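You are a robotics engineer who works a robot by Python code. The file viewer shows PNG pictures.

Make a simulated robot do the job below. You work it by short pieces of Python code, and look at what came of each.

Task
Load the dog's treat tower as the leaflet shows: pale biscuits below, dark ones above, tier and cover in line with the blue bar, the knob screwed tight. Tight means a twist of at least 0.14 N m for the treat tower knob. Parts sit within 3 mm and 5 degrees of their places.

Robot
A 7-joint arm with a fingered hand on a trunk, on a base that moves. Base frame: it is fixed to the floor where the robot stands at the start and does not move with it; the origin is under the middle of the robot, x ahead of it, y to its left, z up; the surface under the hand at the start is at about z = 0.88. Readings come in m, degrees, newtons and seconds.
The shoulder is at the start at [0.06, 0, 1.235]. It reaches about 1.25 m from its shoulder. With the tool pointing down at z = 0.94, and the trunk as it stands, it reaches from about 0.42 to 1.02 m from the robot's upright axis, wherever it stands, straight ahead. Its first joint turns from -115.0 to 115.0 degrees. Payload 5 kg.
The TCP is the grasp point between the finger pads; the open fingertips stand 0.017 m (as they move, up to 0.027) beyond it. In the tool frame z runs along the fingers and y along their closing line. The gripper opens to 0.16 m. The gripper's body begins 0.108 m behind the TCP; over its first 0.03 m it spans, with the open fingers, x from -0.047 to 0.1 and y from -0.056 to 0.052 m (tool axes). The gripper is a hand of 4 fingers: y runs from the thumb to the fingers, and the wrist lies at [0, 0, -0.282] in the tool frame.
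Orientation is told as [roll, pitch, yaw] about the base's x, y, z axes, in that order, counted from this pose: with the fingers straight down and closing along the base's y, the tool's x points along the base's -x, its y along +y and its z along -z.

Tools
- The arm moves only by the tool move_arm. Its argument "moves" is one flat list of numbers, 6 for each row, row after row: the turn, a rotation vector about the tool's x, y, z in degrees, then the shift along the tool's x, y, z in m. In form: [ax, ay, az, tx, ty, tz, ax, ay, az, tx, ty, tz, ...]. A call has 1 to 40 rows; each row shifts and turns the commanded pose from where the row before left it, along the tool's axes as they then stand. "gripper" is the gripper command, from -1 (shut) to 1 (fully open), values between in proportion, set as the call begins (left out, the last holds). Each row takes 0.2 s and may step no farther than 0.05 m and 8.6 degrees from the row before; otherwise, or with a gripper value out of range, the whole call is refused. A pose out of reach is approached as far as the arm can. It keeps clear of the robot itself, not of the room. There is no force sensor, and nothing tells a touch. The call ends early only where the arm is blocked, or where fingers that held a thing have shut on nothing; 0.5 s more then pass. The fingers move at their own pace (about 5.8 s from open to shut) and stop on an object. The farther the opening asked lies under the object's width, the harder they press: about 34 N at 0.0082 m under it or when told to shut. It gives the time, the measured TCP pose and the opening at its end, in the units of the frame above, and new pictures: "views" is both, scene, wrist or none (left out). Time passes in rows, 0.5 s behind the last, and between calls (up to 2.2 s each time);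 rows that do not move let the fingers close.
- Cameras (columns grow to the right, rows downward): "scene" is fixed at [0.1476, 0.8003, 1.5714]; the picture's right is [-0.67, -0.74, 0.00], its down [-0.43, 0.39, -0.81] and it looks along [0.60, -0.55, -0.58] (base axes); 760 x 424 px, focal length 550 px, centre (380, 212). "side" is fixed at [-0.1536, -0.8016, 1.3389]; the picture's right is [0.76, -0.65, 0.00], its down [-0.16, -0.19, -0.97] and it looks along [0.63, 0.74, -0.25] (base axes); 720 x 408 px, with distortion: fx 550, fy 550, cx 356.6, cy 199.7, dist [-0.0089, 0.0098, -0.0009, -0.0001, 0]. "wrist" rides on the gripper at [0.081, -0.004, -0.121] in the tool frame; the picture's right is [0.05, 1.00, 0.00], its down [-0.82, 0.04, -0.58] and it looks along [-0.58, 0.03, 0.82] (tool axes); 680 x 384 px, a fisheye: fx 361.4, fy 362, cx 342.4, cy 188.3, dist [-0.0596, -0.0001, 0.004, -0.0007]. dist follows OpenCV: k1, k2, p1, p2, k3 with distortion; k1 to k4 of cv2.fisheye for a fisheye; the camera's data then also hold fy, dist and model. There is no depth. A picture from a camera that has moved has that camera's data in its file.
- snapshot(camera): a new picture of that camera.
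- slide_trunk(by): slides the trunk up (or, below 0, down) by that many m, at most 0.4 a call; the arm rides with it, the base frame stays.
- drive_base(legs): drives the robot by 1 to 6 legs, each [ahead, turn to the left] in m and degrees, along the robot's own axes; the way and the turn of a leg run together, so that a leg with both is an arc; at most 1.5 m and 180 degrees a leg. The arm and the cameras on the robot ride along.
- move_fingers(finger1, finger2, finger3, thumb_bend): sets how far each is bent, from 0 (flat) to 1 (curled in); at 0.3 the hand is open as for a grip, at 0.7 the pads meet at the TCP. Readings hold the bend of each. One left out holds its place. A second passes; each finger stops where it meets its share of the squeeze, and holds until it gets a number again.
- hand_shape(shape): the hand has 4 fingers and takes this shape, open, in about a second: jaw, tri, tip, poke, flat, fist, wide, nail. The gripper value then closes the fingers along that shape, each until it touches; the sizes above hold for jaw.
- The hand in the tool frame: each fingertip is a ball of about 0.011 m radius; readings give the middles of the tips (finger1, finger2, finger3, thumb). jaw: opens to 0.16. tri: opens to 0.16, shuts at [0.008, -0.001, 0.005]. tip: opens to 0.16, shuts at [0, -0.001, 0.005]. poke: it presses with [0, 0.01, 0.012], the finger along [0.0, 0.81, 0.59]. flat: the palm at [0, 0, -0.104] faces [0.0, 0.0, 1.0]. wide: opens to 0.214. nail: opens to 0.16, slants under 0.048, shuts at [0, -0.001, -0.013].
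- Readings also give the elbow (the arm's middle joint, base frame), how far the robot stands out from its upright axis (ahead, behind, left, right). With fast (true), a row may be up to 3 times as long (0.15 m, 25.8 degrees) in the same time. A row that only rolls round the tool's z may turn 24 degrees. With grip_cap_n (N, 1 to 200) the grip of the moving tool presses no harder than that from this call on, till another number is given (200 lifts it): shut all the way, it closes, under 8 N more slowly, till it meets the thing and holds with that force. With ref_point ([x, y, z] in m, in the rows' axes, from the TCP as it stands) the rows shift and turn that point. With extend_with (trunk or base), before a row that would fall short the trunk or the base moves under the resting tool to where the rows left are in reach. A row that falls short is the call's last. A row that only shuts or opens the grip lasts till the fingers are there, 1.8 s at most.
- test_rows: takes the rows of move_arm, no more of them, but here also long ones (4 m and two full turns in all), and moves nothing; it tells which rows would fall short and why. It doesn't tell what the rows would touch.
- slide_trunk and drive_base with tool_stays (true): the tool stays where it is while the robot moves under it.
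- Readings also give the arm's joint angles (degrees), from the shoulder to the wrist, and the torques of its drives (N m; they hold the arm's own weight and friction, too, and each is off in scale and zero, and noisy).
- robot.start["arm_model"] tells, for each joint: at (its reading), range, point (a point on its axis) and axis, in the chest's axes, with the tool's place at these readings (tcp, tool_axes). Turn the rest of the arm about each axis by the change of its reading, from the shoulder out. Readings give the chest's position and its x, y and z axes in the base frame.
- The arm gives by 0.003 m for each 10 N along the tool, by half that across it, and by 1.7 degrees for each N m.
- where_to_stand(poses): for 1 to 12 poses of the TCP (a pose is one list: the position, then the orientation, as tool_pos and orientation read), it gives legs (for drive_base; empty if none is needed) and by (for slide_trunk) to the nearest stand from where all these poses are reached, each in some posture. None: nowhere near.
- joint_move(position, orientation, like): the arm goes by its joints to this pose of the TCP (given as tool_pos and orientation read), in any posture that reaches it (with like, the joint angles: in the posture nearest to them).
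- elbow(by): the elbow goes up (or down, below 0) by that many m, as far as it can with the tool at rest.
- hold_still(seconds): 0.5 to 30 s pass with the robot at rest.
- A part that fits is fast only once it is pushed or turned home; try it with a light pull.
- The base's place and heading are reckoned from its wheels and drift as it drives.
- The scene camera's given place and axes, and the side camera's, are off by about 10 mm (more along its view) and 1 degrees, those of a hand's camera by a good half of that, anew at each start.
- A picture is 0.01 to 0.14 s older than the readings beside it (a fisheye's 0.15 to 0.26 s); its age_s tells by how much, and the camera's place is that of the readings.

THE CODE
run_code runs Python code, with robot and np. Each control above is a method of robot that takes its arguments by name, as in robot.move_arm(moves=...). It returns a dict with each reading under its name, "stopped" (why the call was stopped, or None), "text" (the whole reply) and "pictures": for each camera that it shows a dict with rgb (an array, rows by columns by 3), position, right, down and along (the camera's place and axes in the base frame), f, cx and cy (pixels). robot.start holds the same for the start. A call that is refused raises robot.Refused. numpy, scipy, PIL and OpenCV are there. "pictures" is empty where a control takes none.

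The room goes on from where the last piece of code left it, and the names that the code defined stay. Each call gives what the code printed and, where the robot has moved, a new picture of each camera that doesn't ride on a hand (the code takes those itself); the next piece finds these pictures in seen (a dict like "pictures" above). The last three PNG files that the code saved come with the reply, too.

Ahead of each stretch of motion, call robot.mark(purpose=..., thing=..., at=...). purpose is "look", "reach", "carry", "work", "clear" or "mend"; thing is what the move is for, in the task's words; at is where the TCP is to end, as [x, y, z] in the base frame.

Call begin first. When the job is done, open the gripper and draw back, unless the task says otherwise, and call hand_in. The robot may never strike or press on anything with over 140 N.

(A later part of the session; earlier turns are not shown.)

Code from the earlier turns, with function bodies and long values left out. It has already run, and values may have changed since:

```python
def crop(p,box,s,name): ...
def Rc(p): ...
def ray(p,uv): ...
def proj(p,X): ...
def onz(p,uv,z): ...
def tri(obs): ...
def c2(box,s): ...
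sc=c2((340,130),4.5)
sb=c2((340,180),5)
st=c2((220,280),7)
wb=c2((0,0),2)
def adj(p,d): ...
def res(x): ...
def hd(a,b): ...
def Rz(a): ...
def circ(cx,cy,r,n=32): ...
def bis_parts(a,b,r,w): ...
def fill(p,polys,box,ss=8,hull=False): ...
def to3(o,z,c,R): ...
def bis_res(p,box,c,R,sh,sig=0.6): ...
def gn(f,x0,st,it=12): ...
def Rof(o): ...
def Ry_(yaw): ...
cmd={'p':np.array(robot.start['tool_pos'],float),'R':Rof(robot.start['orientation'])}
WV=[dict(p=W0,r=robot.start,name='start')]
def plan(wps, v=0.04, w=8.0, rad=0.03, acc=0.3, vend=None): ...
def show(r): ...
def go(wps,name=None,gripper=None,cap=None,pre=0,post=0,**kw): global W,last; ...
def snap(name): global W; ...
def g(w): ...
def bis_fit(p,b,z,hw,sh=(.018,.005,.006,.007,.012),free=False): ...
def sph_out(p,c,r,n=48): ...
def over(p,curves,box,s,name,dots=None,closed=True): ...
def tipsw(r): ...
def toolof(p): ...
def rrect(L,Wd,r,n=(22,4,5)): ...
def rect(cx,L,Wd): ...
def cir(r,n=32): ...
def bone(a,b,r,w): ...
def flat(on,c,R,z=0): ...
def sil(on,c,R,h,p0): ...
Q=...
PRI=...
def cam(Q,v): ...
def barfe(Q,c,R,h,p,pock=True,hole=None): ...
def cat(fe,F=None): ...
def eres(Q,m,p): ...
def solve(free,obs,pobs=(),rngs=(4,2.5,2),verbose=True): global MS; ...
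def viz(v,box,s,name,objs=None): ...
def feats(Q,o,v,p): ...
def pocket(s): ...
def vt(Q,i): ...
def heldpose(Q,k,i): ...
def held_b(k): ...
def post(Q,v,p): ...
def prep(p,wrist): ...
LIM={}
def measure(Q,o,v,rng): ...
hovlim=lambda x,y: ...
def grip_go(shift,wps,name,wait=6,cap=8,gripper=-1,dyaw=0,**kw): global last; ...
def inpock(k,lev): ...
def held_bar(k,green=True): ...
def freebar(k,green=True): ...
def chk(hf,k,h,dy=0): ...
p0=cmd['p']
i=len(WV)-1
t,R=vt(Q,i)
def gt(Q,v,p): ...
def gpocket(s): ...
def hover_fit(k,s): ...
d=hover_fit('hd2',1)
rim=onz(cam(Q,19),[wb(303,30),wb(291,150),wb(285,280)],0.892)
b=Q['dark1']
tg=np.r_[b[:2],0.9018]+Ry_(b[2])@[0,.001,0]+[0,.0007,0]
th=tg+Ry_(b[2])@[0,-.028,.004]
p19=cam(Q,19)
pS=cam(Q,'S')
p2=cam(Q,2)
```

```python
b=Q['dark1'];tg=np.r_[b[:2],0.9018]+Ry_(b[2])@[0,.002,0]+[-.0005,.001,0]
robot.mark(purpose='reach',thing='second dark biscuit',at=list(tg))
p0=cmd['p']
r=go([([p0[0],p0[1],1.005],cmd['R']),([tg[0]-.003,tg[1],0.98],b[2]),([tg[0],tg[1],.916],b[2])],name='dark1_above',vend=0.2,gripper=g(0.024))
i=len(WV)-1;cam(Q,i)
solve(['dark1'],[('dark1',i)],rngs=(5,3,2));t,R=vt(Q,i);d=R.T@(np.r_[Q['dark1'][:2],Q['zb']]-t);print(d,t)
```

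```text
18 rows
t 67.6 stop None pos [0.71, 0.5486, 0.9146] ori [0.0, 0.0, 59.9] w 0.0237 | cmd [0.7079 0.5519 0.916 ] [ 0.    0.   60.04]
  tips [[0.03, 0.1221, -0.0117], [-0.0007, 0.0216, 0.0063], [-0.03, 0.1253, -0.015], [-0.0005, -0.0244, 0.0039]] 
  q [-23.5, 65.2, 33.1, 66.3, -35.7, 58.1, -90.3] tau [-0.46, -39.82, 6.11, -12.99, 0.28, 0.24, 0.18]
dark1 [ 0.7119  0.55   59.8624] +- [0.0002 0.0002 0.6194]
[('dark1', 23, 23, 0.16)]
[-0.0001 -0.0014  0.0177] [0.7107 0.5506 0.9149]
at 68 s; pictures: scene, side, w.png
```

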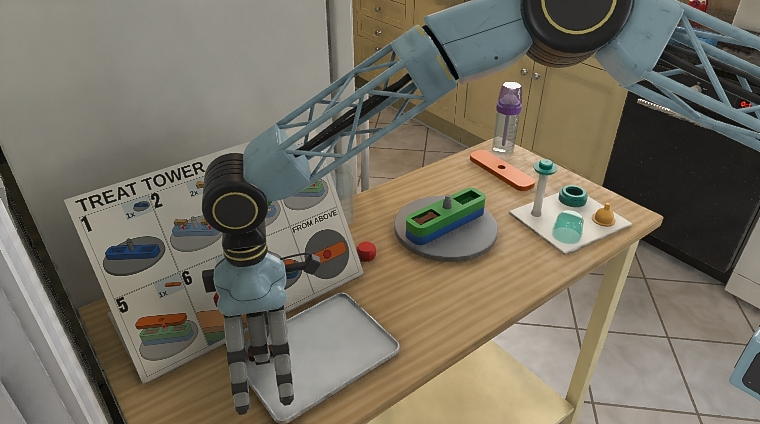

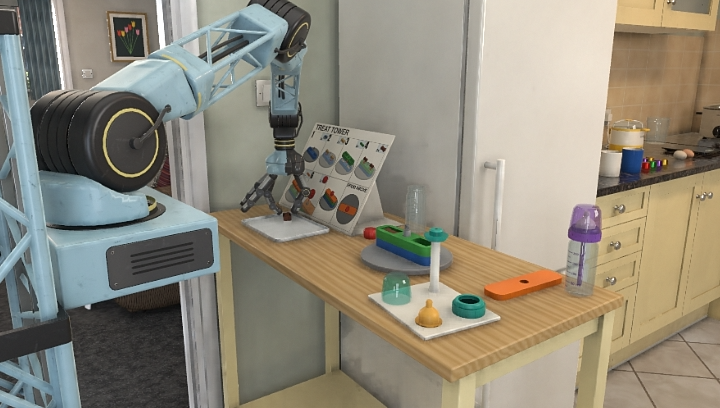

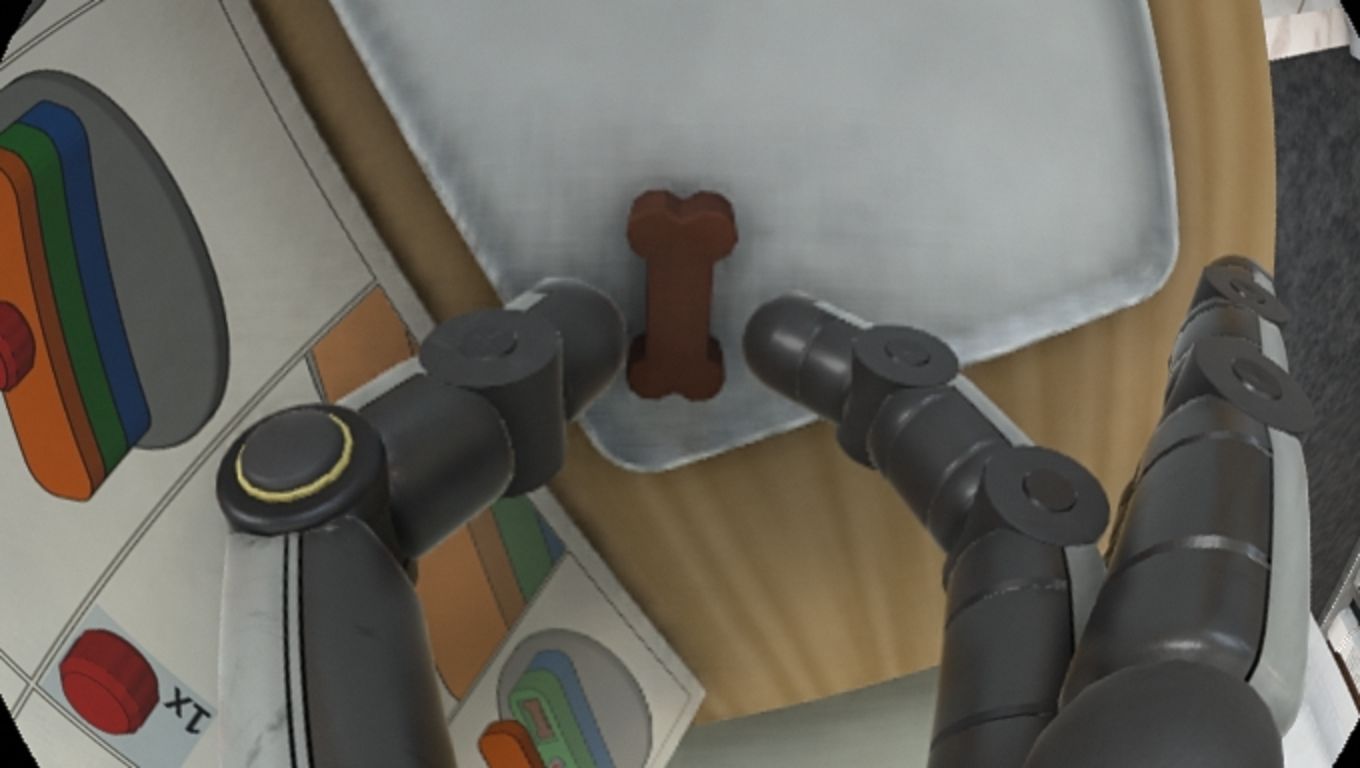

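```python
r=go([(cmd['p']-[0,0,.0134],cmd['R'])],v=0.012,name='dark1_down')
i=len(WV)-1;cam(Q,i)
Q['hd1']=np.array([0,-.001,.005,0,0,0]);PRI['hd1']=(Q['hd1'].copy(),[.003,.002,.003,1,1,3]);solve(['hd1'],[(held_b('hd1'),i)],rngs=(5,3,2))
assert Q['hd1'][2]<.0065 and abs(Q['hd1'][0])<.004
pk=gpocket(-1);ty=Q['gt'][2]+.2
robot.mark(purpose='carry',thing='second dark biscuit',at=[pk[0],pk[1],0.9592])
r=grip_go([0,0,0],lambda p,R:[([p[0]-.002,p[1],0.98],R),([pk[0]-.002,pk[1]+.002,1.015],ty),([pk[0]-.0005,pk[1]+.002,0.973],ty)],'dark1_hover',acc=0.2,wait=4)
i=len(WV)-1;cam(Q,i);PRI['v%d'%i]=(0,[.002]*3+[.003]*3)
d=hover_fit('hd1',-1);print(d)
```

```text
4 rows
t 68.7 stop None pos [0.7104, 0.5503, 0.903] ori [0.0, -0.1, 59.9] w 0.0236 | cmd [0.7079 0.5519 0.9026] [ 0.    0.   60.04]
  tips [[0.03, 0.1221, -0.0117], [-0.0007, 0.0216, 0.0063], [-0.03, 0.1253, -0.015], [-0.0005, -0.0244, 0.0039]] 
  q [-23.8, 66.2, 32.7, 66.0, -35.9, 57.4, -90.3] tau [-0.89, -37.61, 5.38, -13.04, 0.32, 0.25, 0.18]
hd1 [ 0.0008 -0.0011  0.004  -0.0559  0.1331 -0.269 ] +- [0.0007 0.0002 0.0017 0.9012 0.983  0.6985]
[('f', 24, 18, 0.2)]
27
t 75.5 stop None pos [0.7387, 0.0204, 0.9716] ori [-0.3, 0.1, 85.4] w 0.0114 | cmd [0.7378 0.0223 0.973 ] [ 0.    0.   85.56]
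  tips [[0.0303, 0.0943, 0.0039], [-0.0003, 0.0151, 0.0065], [-0.0305, 0.095, 0.005], [0.0003, -0.0176, 0.004]] 
  q [27.3, 48.1, 40.8, 101.1, -41.9, 46.9, -141.4] tau [0.6, -30.54, 6.73, -11.09, 0.13, 0.26, 0.12]
hd1 [ 0.0006 -0.0007  0.0046 -0.9731  0.1174  0.0463] +- [0.0003 0.0002 0.0005 1.3091 0.8457 0.4246]
v25 [-0.0005 -0.0001  0.0013 -0.0008  0.0005 -0.0005] +- [0.0005 0.0005 0.0004 0.0023 0.0025 0.002 ]
[('f', 25, 96, 0.22), ('f', 25, 35, 0.18)]
[0.7389 0.0203 0.9662] [0.7383 0.0203] [0.7383 0.021  0.9708] [-1.1469  0.1301 85.5301]
[-0.0007  0.    ]
at 75 s; pictures: scene, side, w.png, c.png
```

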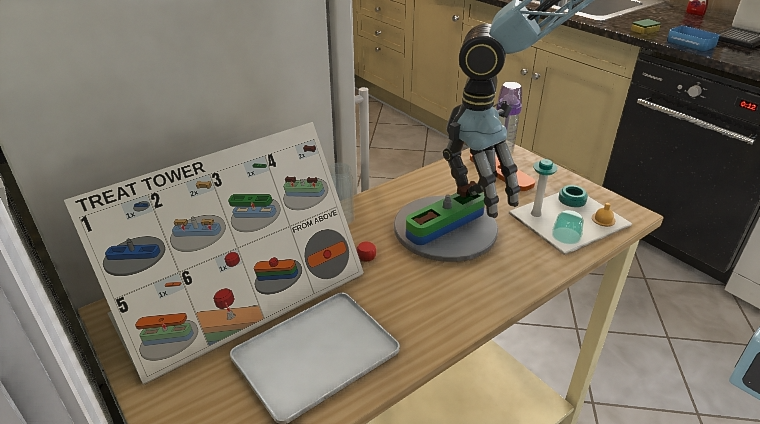

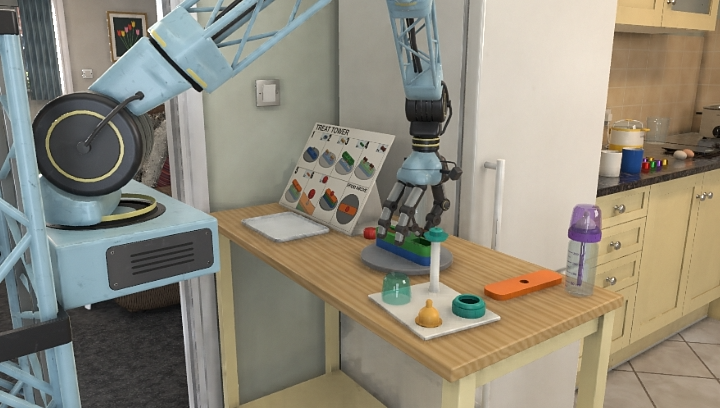

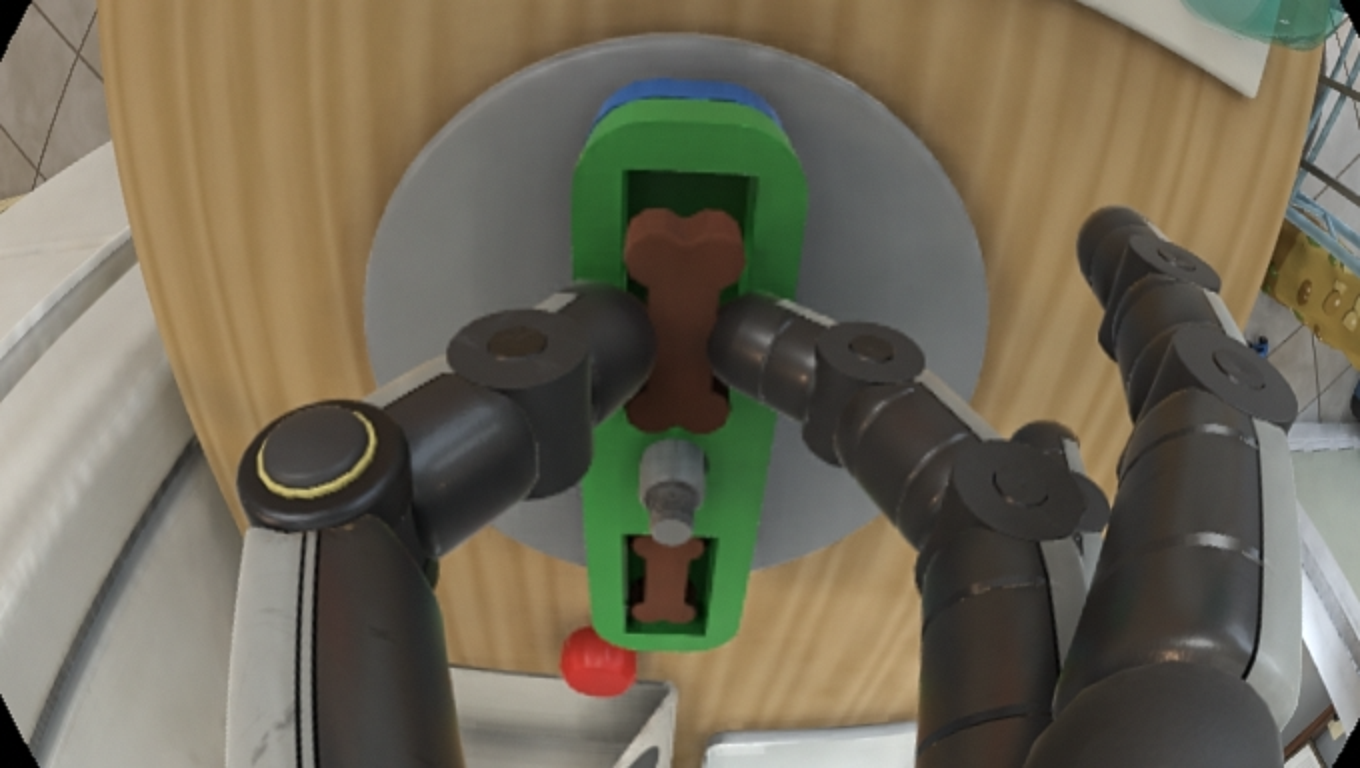

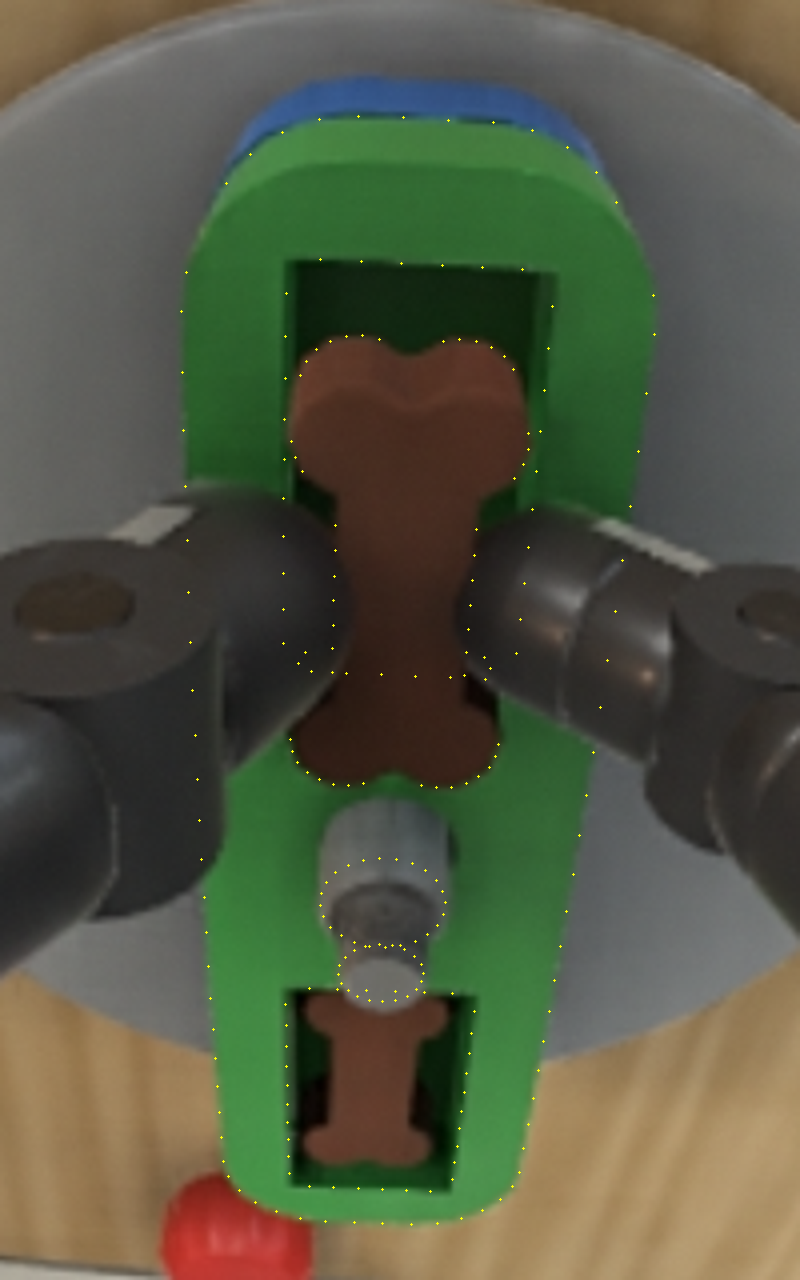

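```python
tg=cmd['p']+[-.0003,0,0];tg[2]=.9598
robot.mark(purpose='carry',thing='second dark biscuit',at=list(tg))
r=go([(tg,85.45)],v=0.015)
robot.mark(purpose='clear',thing='second dark biscuit',at=list(tg))
r=go([],gripper=g(0.034),post=1,name='dark1_rel')
i=len(WV)-1
for j in(22,i):cam(Q,j);PRI['v%d'%j]=(0,[.002]*3+[.003]*3)
solve(['v22','v%d'%i],[(gt,22),(gt,i)],rngs=(5,3,2))
Q['id2']=np.array([.058,0,-.004,0]);Q['id1']=np.array([-.058,0,-.004,0])
solve(['id1','id2'],[(inpock('id2',3),22),(inpock('id1',3),i)])
# bottles and vent
print(onz(cam(Q,'S'),[sc(734,92)],.882),onz(cam(Q,'D'),[sb(1198,562),sb(378,250)],.882),Q['p_purple_top'],Q['p_vent'],Q['p_clear_top'])
```

```text
4 rows
t 76.6 stop None pos [0.7372, 0.0197, 0.9588] ori [-0.3, 0.1, 85.4] w 0.0115 | cmd [0.7375 0.0223 0.9598] [ 0.    0.   85.45]
  tips [[0.0303, 0.0943, 0.0039], [-0.0003, 0.0151, 0.0065], [-0.0305, 0.095, 0.005], [0.0003, -0.0176, 0.004]] 
  q [26.8, 48.9, 40.0, 101.3, -42.7, 45.8, -140.8] tau [1.44, -30.73, 6.22, -9.9, 0.2, 0.46, 0.12]
1 rows
t 78.5 stop None pos [0.7371, 0.0196, 0.9584] ori [-0.3, 0.1, 85.4] w 0.0364 | cmd [0.7375 0.0223 0.9598] [ 0.    0.   85.45]
  tips [[0.0295, 0.1236, -0.0149], [-0.0002, 0.0276, 0.0053], [-0.0306, 0.1249, -0.0152], [-0.0006, -0.0305, 0.0035]] 
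  q [26.8, 49.0, 40.0, 101.3, -42.7, 45.8, -140.8] tau [0.4, -30.76, 6.36, -10.77, 0.13, 0.33, 0.06]
v22 [-0.0007 -0.0009  0.0017  0.0001  0.0003 -0.0007] +- [0.0004 0.0005 0.0004 0.0026 0.0026 0.0024]
v26 [-0.0007 -0.0003  0.0011 -0.0006  0.0008 -0.0014] +- [0.0004 0.0004 0.0003 0.002  0.0024 0.0019]
[('f', 22, 57, 0.15), ('f', 26, 121, 0.16)]
id1 [-0.0604  0.0009 -0.0004  0.2311] +- [0.0005 0.0002 0.0008 0.5512]
id2 [ 0.0595  0.0002 -0.0042 -0.538 ] +- [0.0004 0.0001 0.0007 0.3855]
[('f', 22, 37, 0.18), ('f', 26, 38, 0.45)]
[[ 0.874  -0.2926  0.882 ]] [[ 0.874  -0.294   0.882 ]
 [ 0.9296  0.2274  0.882 ]] [ 0.874  -0.2896  1.0608] [ 0.6414 -0.1048  1.0187] [0.9189 0.2164 1.0098]
at 79 s; pictures: scene, side, w.png
```

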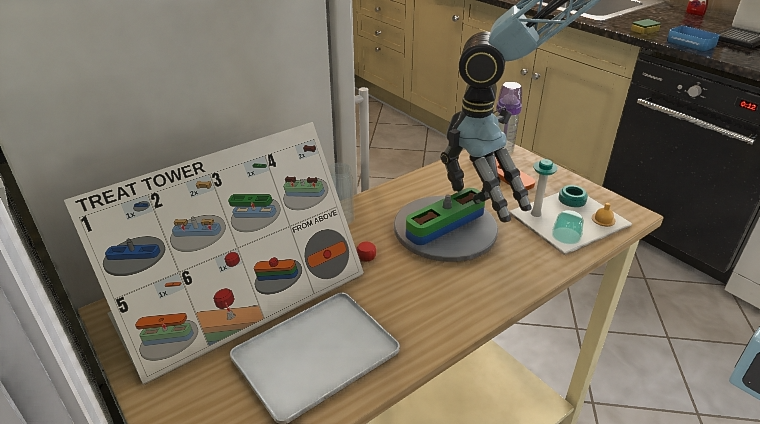

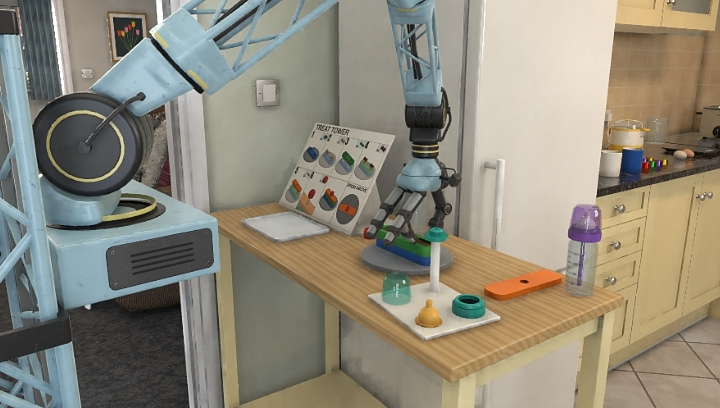

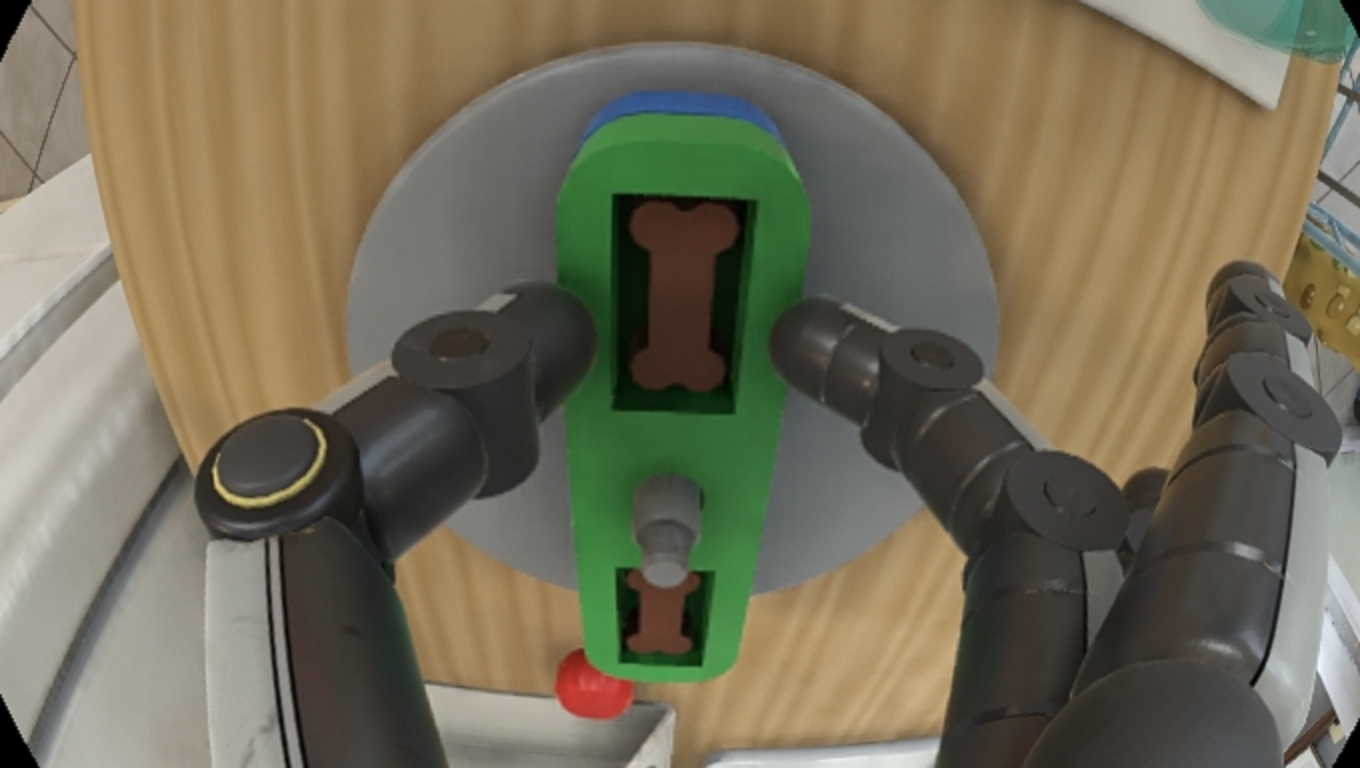

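```python
Q['id1']=np.array([-.0585,0.0009,-.004,0]);f1=inpock('id1',3);LIM[(f1,26)]=lambda x,y:y>102
solve(['id1'],[(f1,26)],rngs=(2.5,2,1.5));viz(26,(290,80,400,220),7,'a.png',[gt,f1])
assert Q['id1'][2]<-.002 and abs(Q['id1'][0]+.058)<.0025
b=Q['orange'];yaw=b[2]-180;tg=np.r_[b[:2],0.898]+Ry_(yaw)@[.010,.001,0]+[0,.002,0]
robot.mark(purpose='reach',thing='orange cover',at=list(tg))
p0=cmd['p']
r=go([([p0[0]+.003,p0[1]-.005,1.01],83)],gripper=g(0.08))
r=robot.hand_shape(shape='jaw')
r=go([([tg[0]-.006,tg[1]+.01,1.0],yaw),([tg[0],tg[1],0.92],yaw)],name='orange_above',gripper=g(0.074),v=0.03,vend=0.2)
i=len(WV)-1;cam(Q,i);o0=Q['orange'].copy()
Q['ho']=np.array([-.01,-.001,.026,0,0,0]);PRI['ho']=(Q['ho'].copy(),[.005,.005,.005,.5,.5,3]);ho=held_bar('ho',False)
solve(['ho'],[(ho,i)],rngs=(6,3,2))
```

```text
id1 [-0.0578  0.001  -0.0039  0.4744] +- [0.0005 0.0001 0.0008 0.4075]
[('f', 26, 34, 0.19)]
5 rows
t 80.0 stop None pos [0.7406, 0.0157, 1.0091] ori [0.1, -0.2, 83.1] w 0.0786 | cmd [0.7405 0.0173 1.01  ] [ 0.  0. 83.]
  tips [[0.0295, 0.1236, -0.0149], [0.0004, 0.0503, 0.0059], [-0.0306, 0.1249, -0.0152], [0.0, -0.0537, 0.0036]] 
  q [28.7, 45.6, 42.4, 100.1, -38.8, 49.9, -141.8] tau [0.62, -29.33, 6.17, -12.4, 0.23, 0.41, 0.06]
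19 rows
t 85.0 stop None pos [0.803, -0.2009, 0.9182] ori [-0.2, 0.0, -8.9] w 0.0745 | cmd [ 0.8024 -0.1987  0.92  ] [ 0.    0.   -8.82]
  tips [[0.03, 0.0467, 0.0073], [0.0004, 0.0474, 0.0053], [-0.0295, 0.0472, 0.0055], [-0.0001, -0.0499, 0.0051]] 
  q [26.9, 53.8, 18.4, 84.4, -21.1, 45.3, -81.8] tau [0.59, -36.7, 3.21, -13.49, 0.07, 0.23, 0.09]
ho [-0.0096 -0.0007  0.0275  0.0136 -0.1464  0.0229] +- [0.0004 0.0001 0.0004 0.455  0.2123 0.0995]
[('f', 27, 72, 0.18)]
at 85 s; pictures: scene, side, a.png, w.png
```

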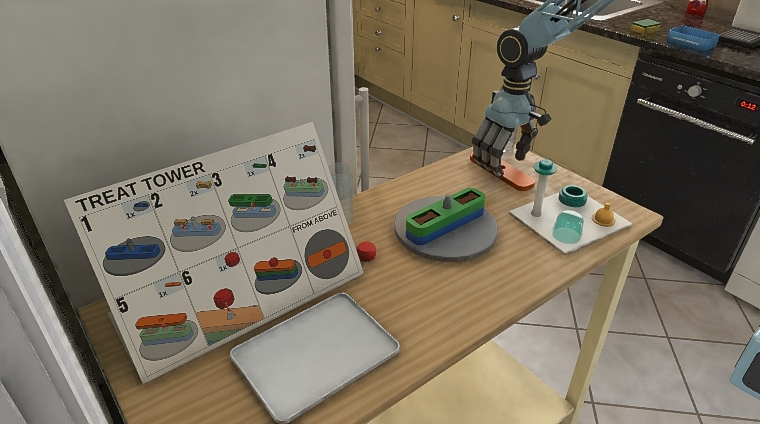

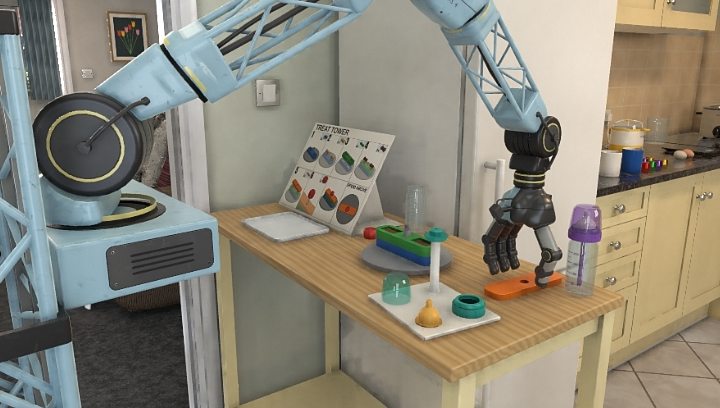

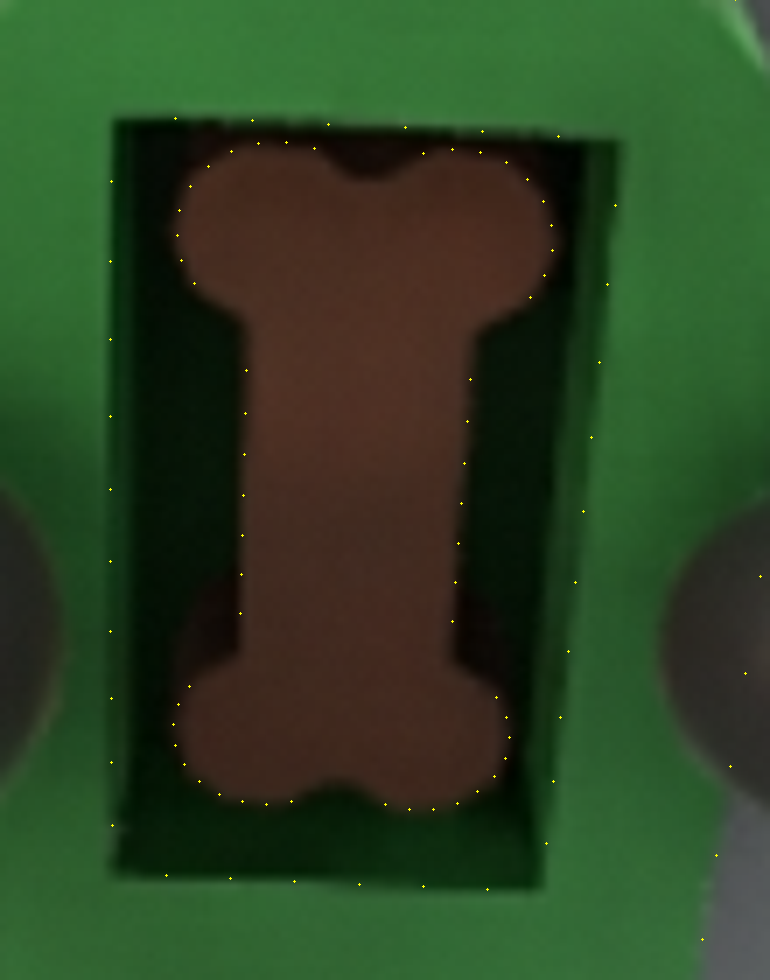

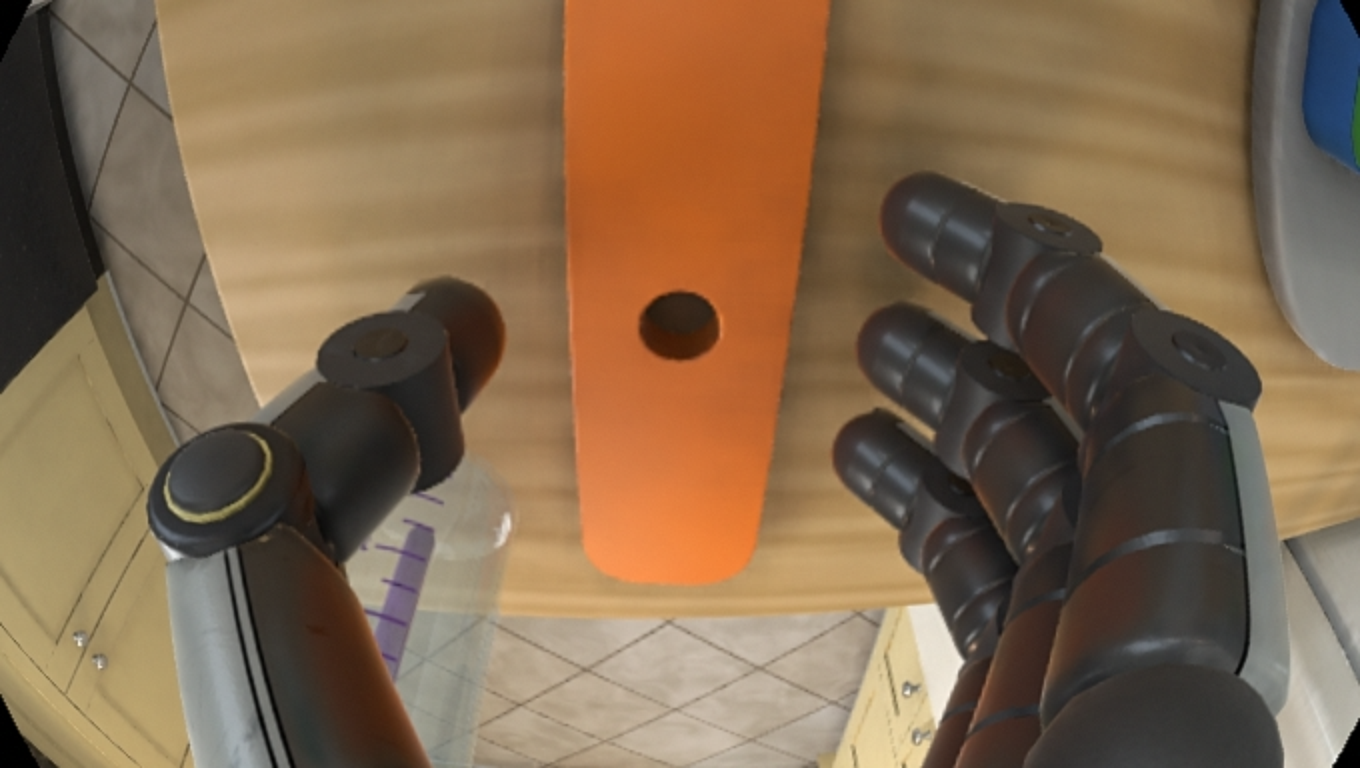

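```python
tg=cmd['p']+cmd['R']@[-.004,0,.0232]
robot.mark(purpose='reach',thing='orange cover',at=list(tg))
r=go([(tg,cmd['R'])],gripper=g(0.065),v=0.015,name='orange_down')
i=len(WV)-1;cam(Q,i);Q['ho'][:3]=[-.0056,-.0007,.0043];PRI['ho']=(Q['ho'].copy(),[.005,.005,.005,2,2,3]);solve(['ho'],[(ho,i)],rngs=(5,3,2))
dz=float(np.clip(Q['ho'][2]-.004,0,.002))
r=go([(cmd['p']-[0,0,dz],cmd['R'])] if dz>.0006 else [],gripper=-1,cap=15,post=4 if dz>.0006 else 1,name='orange_grip')
i=len(WV)-1;cam(Q,i);solve(['ho'],[(ho,i)],rngs=(5,3,2))
```

```text
5 rows
t 86.5 stop None pos [0.8062, -0.2005, 0.8984] ori [0.2, 0.0, -8.8] w 0.0641 | cmd [ 0.8063 -0.1993  0.8968] [ 0.    0.   -8.82]
  tips [[0.0303, 0.0424, 0.0066], [-0.0007, 0.0433, 0.0062], [-0.0301, 0.0421, 0.006], [-0.0001, -0.045, 0.0038]] 
  q [26.6, 55.8, 18.1, 83.3, -21.3, 44.3, -81.8] tau [0.16, -33.53, 3.43, -12.97, 0.18, 0.15, 0.09]
ho [-0.0056 -0.0011  0.005  -0.3002  0.1113  0.0207] +- [0.0004 0.0001 0.0003 0.8829 0.1903 0.0911]
[('f', 28, 72, 0.17)]
5 rows
t 88.6 stop None pos [0.8067, -0.2004, 0.8974] ori [-0.1, -0.1, -8.9] w 0.05 | cmd [ 0.8063 -0.1993  0.8958] [ 0.    0.   -8.82]
  tips [[0.0303, 0.035, 0.0067], [-0.0002, 0.0353, 0.0058], [-0.0302, 0.0333, 0.0057], [-0.0002, -0.0387, 0.0037]] 
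  q [26.5, 55.8, 18.0, 83.3, -21.4, 44.2, -81.6] tau [0.97, -32.72, 2.69, -10.9, -0.09, 0.4, 0.07]
ho [-0.0047 -0.0009  0.0041 -0.4406  0.3166 -0.1196] +- [0.0004 0.0001 0.0003 0.8871 0.1929 0.0917]
[('f', 29, 66, 0.17)]
at 89 s; pictures: scene, side, w.png
```

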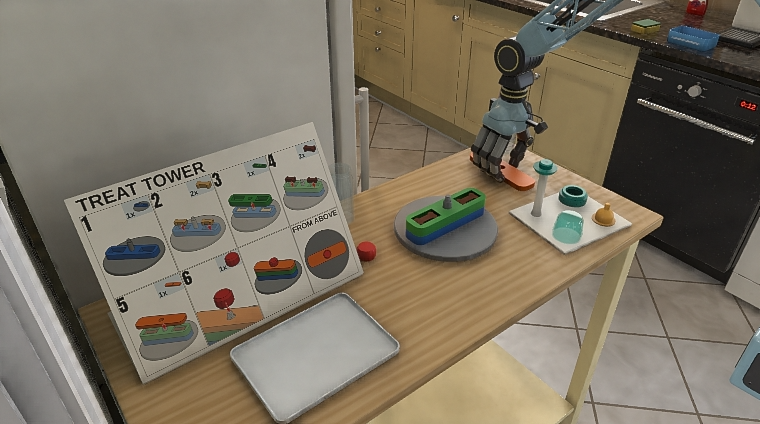

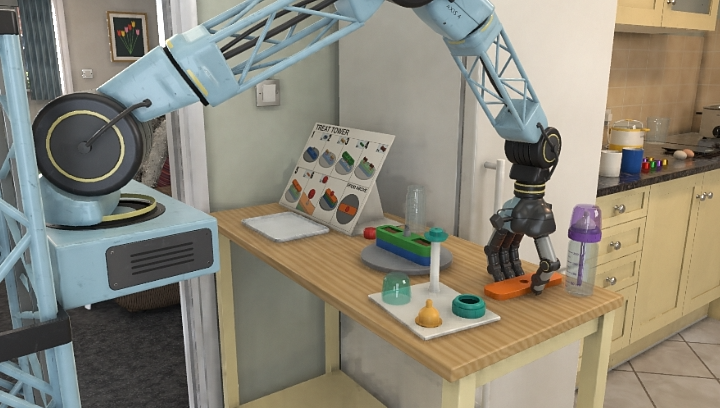

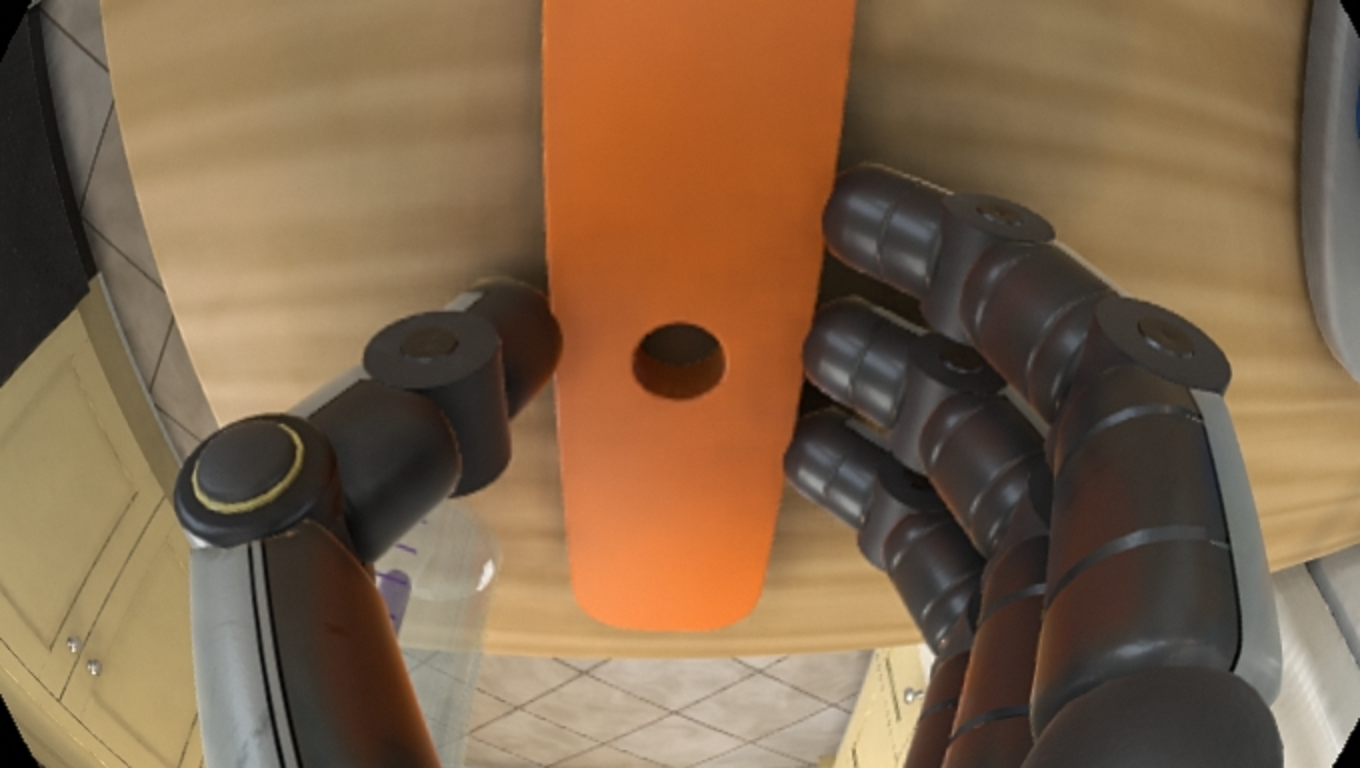

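```python
tw=Q['tower'];yaw=tw[2]-Q['ho'][5]+.1
tg=np.r_[tw[:2],0]-Ry_(yaw)@Q['ho'][:3]+[0,.002,0];tg[2]=.993
robot.mark(purpose='carry',thing='orange cover',at=[tg[0],tg[1],0.958])
p0=cmd['p']
r=go([([p0[0]-.002,p0[1]+.004,0.975],cmd['R']),([0.795,-0.075,1.02],36),([tg[0],tg[1],1.02],yaw),(tg,yaw)],name='orange_hover',v=0.028,w=7,acc=0.15,vend=.2)
i=len(WV)-1;cam(Q,i);PRI['v%d'%i]=(0,[.001]*3+[.002]*3)
solve(['ho'],[(ho,i)],rngs=(6,3,2))
c,R=chk(ho,'ho',.013,3)
viz(('S',i),(390,150,510,270),8,'a.png',[ho,gt,post]);viz(('D',i),(355,180,465,280),8,'b.png',[ho,gt,post])
```

```text
23 rows
t 93.9 stop None pos [0.7428, 0.0722, 0.9931] ori [0.1, -0.1, 85.5] w 0.05 | cmd [0.7423 0.0746 0.993 ] [ 0.    0.   85.46]
  tips [[0.0303, 0.035, 0.0067], [0.0006, 0.0339, 0.005], [-0.0302, 0.0333, 0.0057], [-0.0002, -0.0387, 0.0037]] 
  q [23.3, 47.3, 41.8, 99.3, -40.1, 49.5, -138.8] tau [0.49, -30.11, 6.55, -12.1, 0.13, 0.36, 0.07]
ho [-0.0043 -0.0009  0.0043 -0.6397  0.1557 -0.1157] +- [0.0003 0.0001 0.0003 0.8735 0.1848 0.0956]
[('f', 30, 67, 0.24)]
ho [-0.0045 -0.0009  0.0043 -0.3087  0.1839 -0.122 ] +- [0.0003 0.0001 0.0003 0.6953 0.1694 0.0938]
v30 [ 0.0002 -0.      0.0003  0.0001  0.0002  0.    ] +- [0.0007 0.0007 0.0005 0.0019 0.0019 0.002 ]
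[('f', 30, 67, 0.25), ('f', ('S', 30), 44, 0.12), ('f', ('D', 30), 33, 0.12)]
[0.7433 0.0766 0.9886] [0.7433 0.0766 0.9756] [-0.3068  0.1454 85.3611] [ 0.7436  0.0773 85.2412]
at 94 s; pictures: scene, side, w.png, a.png, b.png
```

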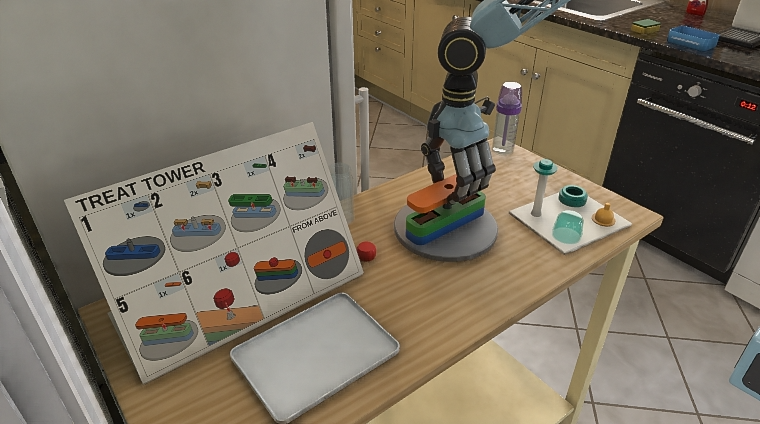

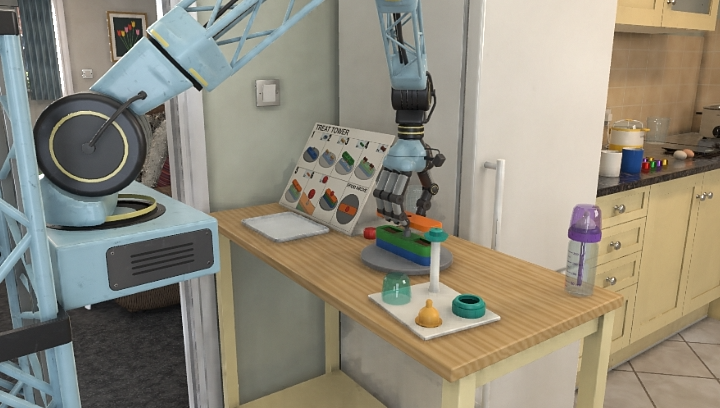

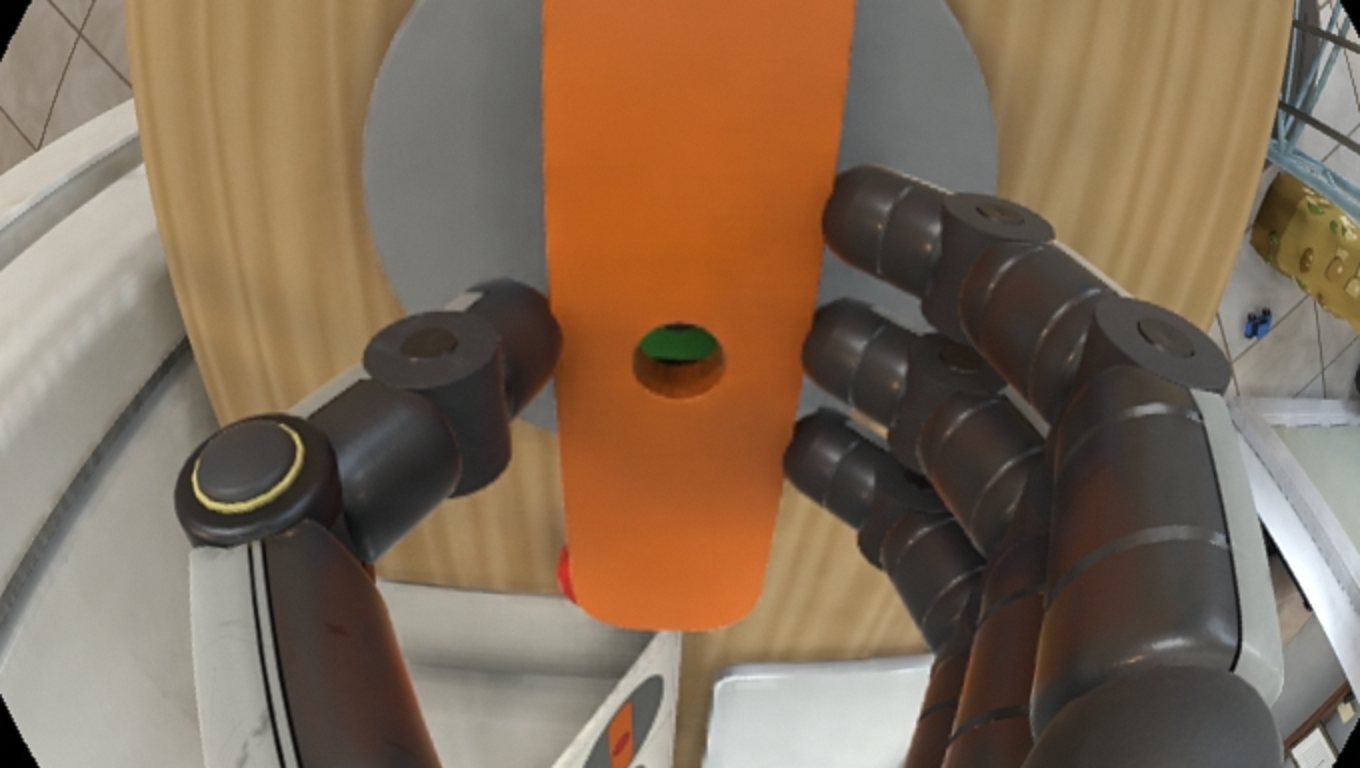

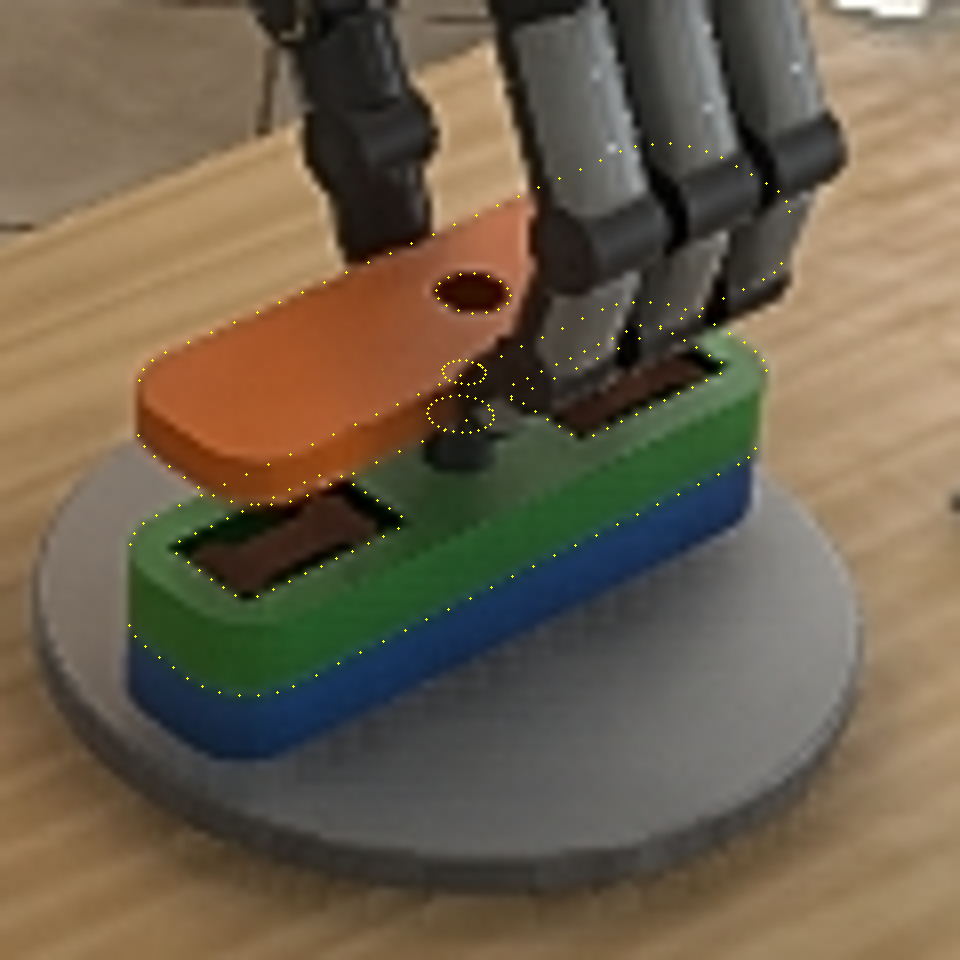

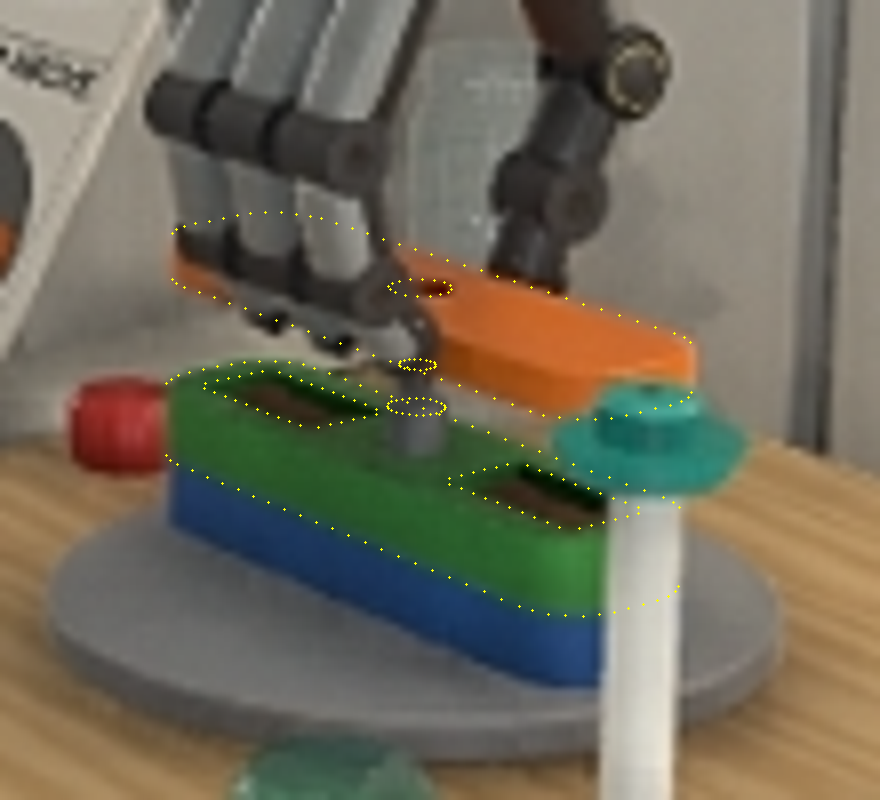

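```python
tg=cmd['p']+[.0003,.0007,0]
r=go([(tg-[0,0,.006],yaw),(tg-[0,0,.0255],yaw)],v=0.009,name='orange_mid',rad=0.003,vend=.15)
c,R=chk(ho,'ho',.013,14)
if abs(c[2]-.9628)<.0014 and r['joint torques'][3]<-9.8:
    r=go([(cmd['p']-[0,0,c[2]-.9528],yaw)],v=0.006,name='orange_down2',vend=.2)
    c,R=chk(ho,'ho',.013,18)
```

```text
8 rows
t 95.9 stop None pos [0.7432, 0.0725, 0.9689] ori [0.1, -0.1, 85.5] w 0.05 | cmd [0.7426 0.0753 0.9675] [ 0.    0.   85.46]
  tips [[0.0303, 0.035, 0.0067], [0.0006, 0.0339, 0.005], [-0.0302, 0.0333, 0.0057], [-0.0002, -0.0387, 0.0037]] 
  q [22.4, 49.0, 40.4, 99.5, -41.5, 47.6, -137.8] tau [-0.06, -31.67, 6.8, -12.28, 0.02, 0.27, 0.12]
ho [-0.0045 -0.0008  0.0046 -0.9544  0.021  -0.0937] +- [0.0003 0.0001 0.0003 0.7675 0.1917 0.1025]
v31 [ 0.0003 -0.0002  0.0003  0.0003  0.0004 -0.    ] +- [0.0004 0.0004 0.0003 0.001  0.001  0.001 ]
[('f', 31, 64, 0.34), ('f', ('S', 31), 45, 0.34), ('f', ('D', 31), 29, 0.18)]
[0.7443 0.0775 0.9636] [0.7445 0.0775 0.9506] [-0.8945 -0.0139 85.3998] [ 0.7436  0.0773 85.2412]
6 rows
t 97.2 stop None pos [0.7423, 0.0732, 0.959] ori [0.1, -0.1, 85.5] w 0.05 | cmd [0.7426 0.0753 0.9567] [ 0.    0.   85.46]
  tips [[0.0301, 0.0332, 0.0052], [0.0006, 0.0339, 0.005], [-0.0302, 0.0333, 0.0057], [-0.0002, -0.0387, 0.0037]] 
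  q [22.1, 49.7, 39.9, 99.5, -42.0, 46.9, -137.5] tau [1.4, -29.94, 5.46, -9.29, 0.11, 0.44, 0.12]
ho [-0.0048 -0.0009  0.0043 -0.1796  0.0676 -0.1149] +- [0.0005 0.0001 0.0003 0.7397 0.2164 0.0925]
v32 [ 0.0001 -0.0001 -0.      0.      0.0001  0.    ] +- [0.0003 0.0004 0.0004 0.001  0.001  0.001 ]
[('f', 32, 53, 0.2), ('f', ('S', 32), 43, 0.13), ('f', ('D', 32), 23, 0.2)]
[0.7435 0.078  0.9539] [0.7435 0.078  0.9409] [-0.1033 -0.0076 85.4034] [ 0.7436  0.0773 85.2412]
at 97 s; pictures: scene, side, w.png
```

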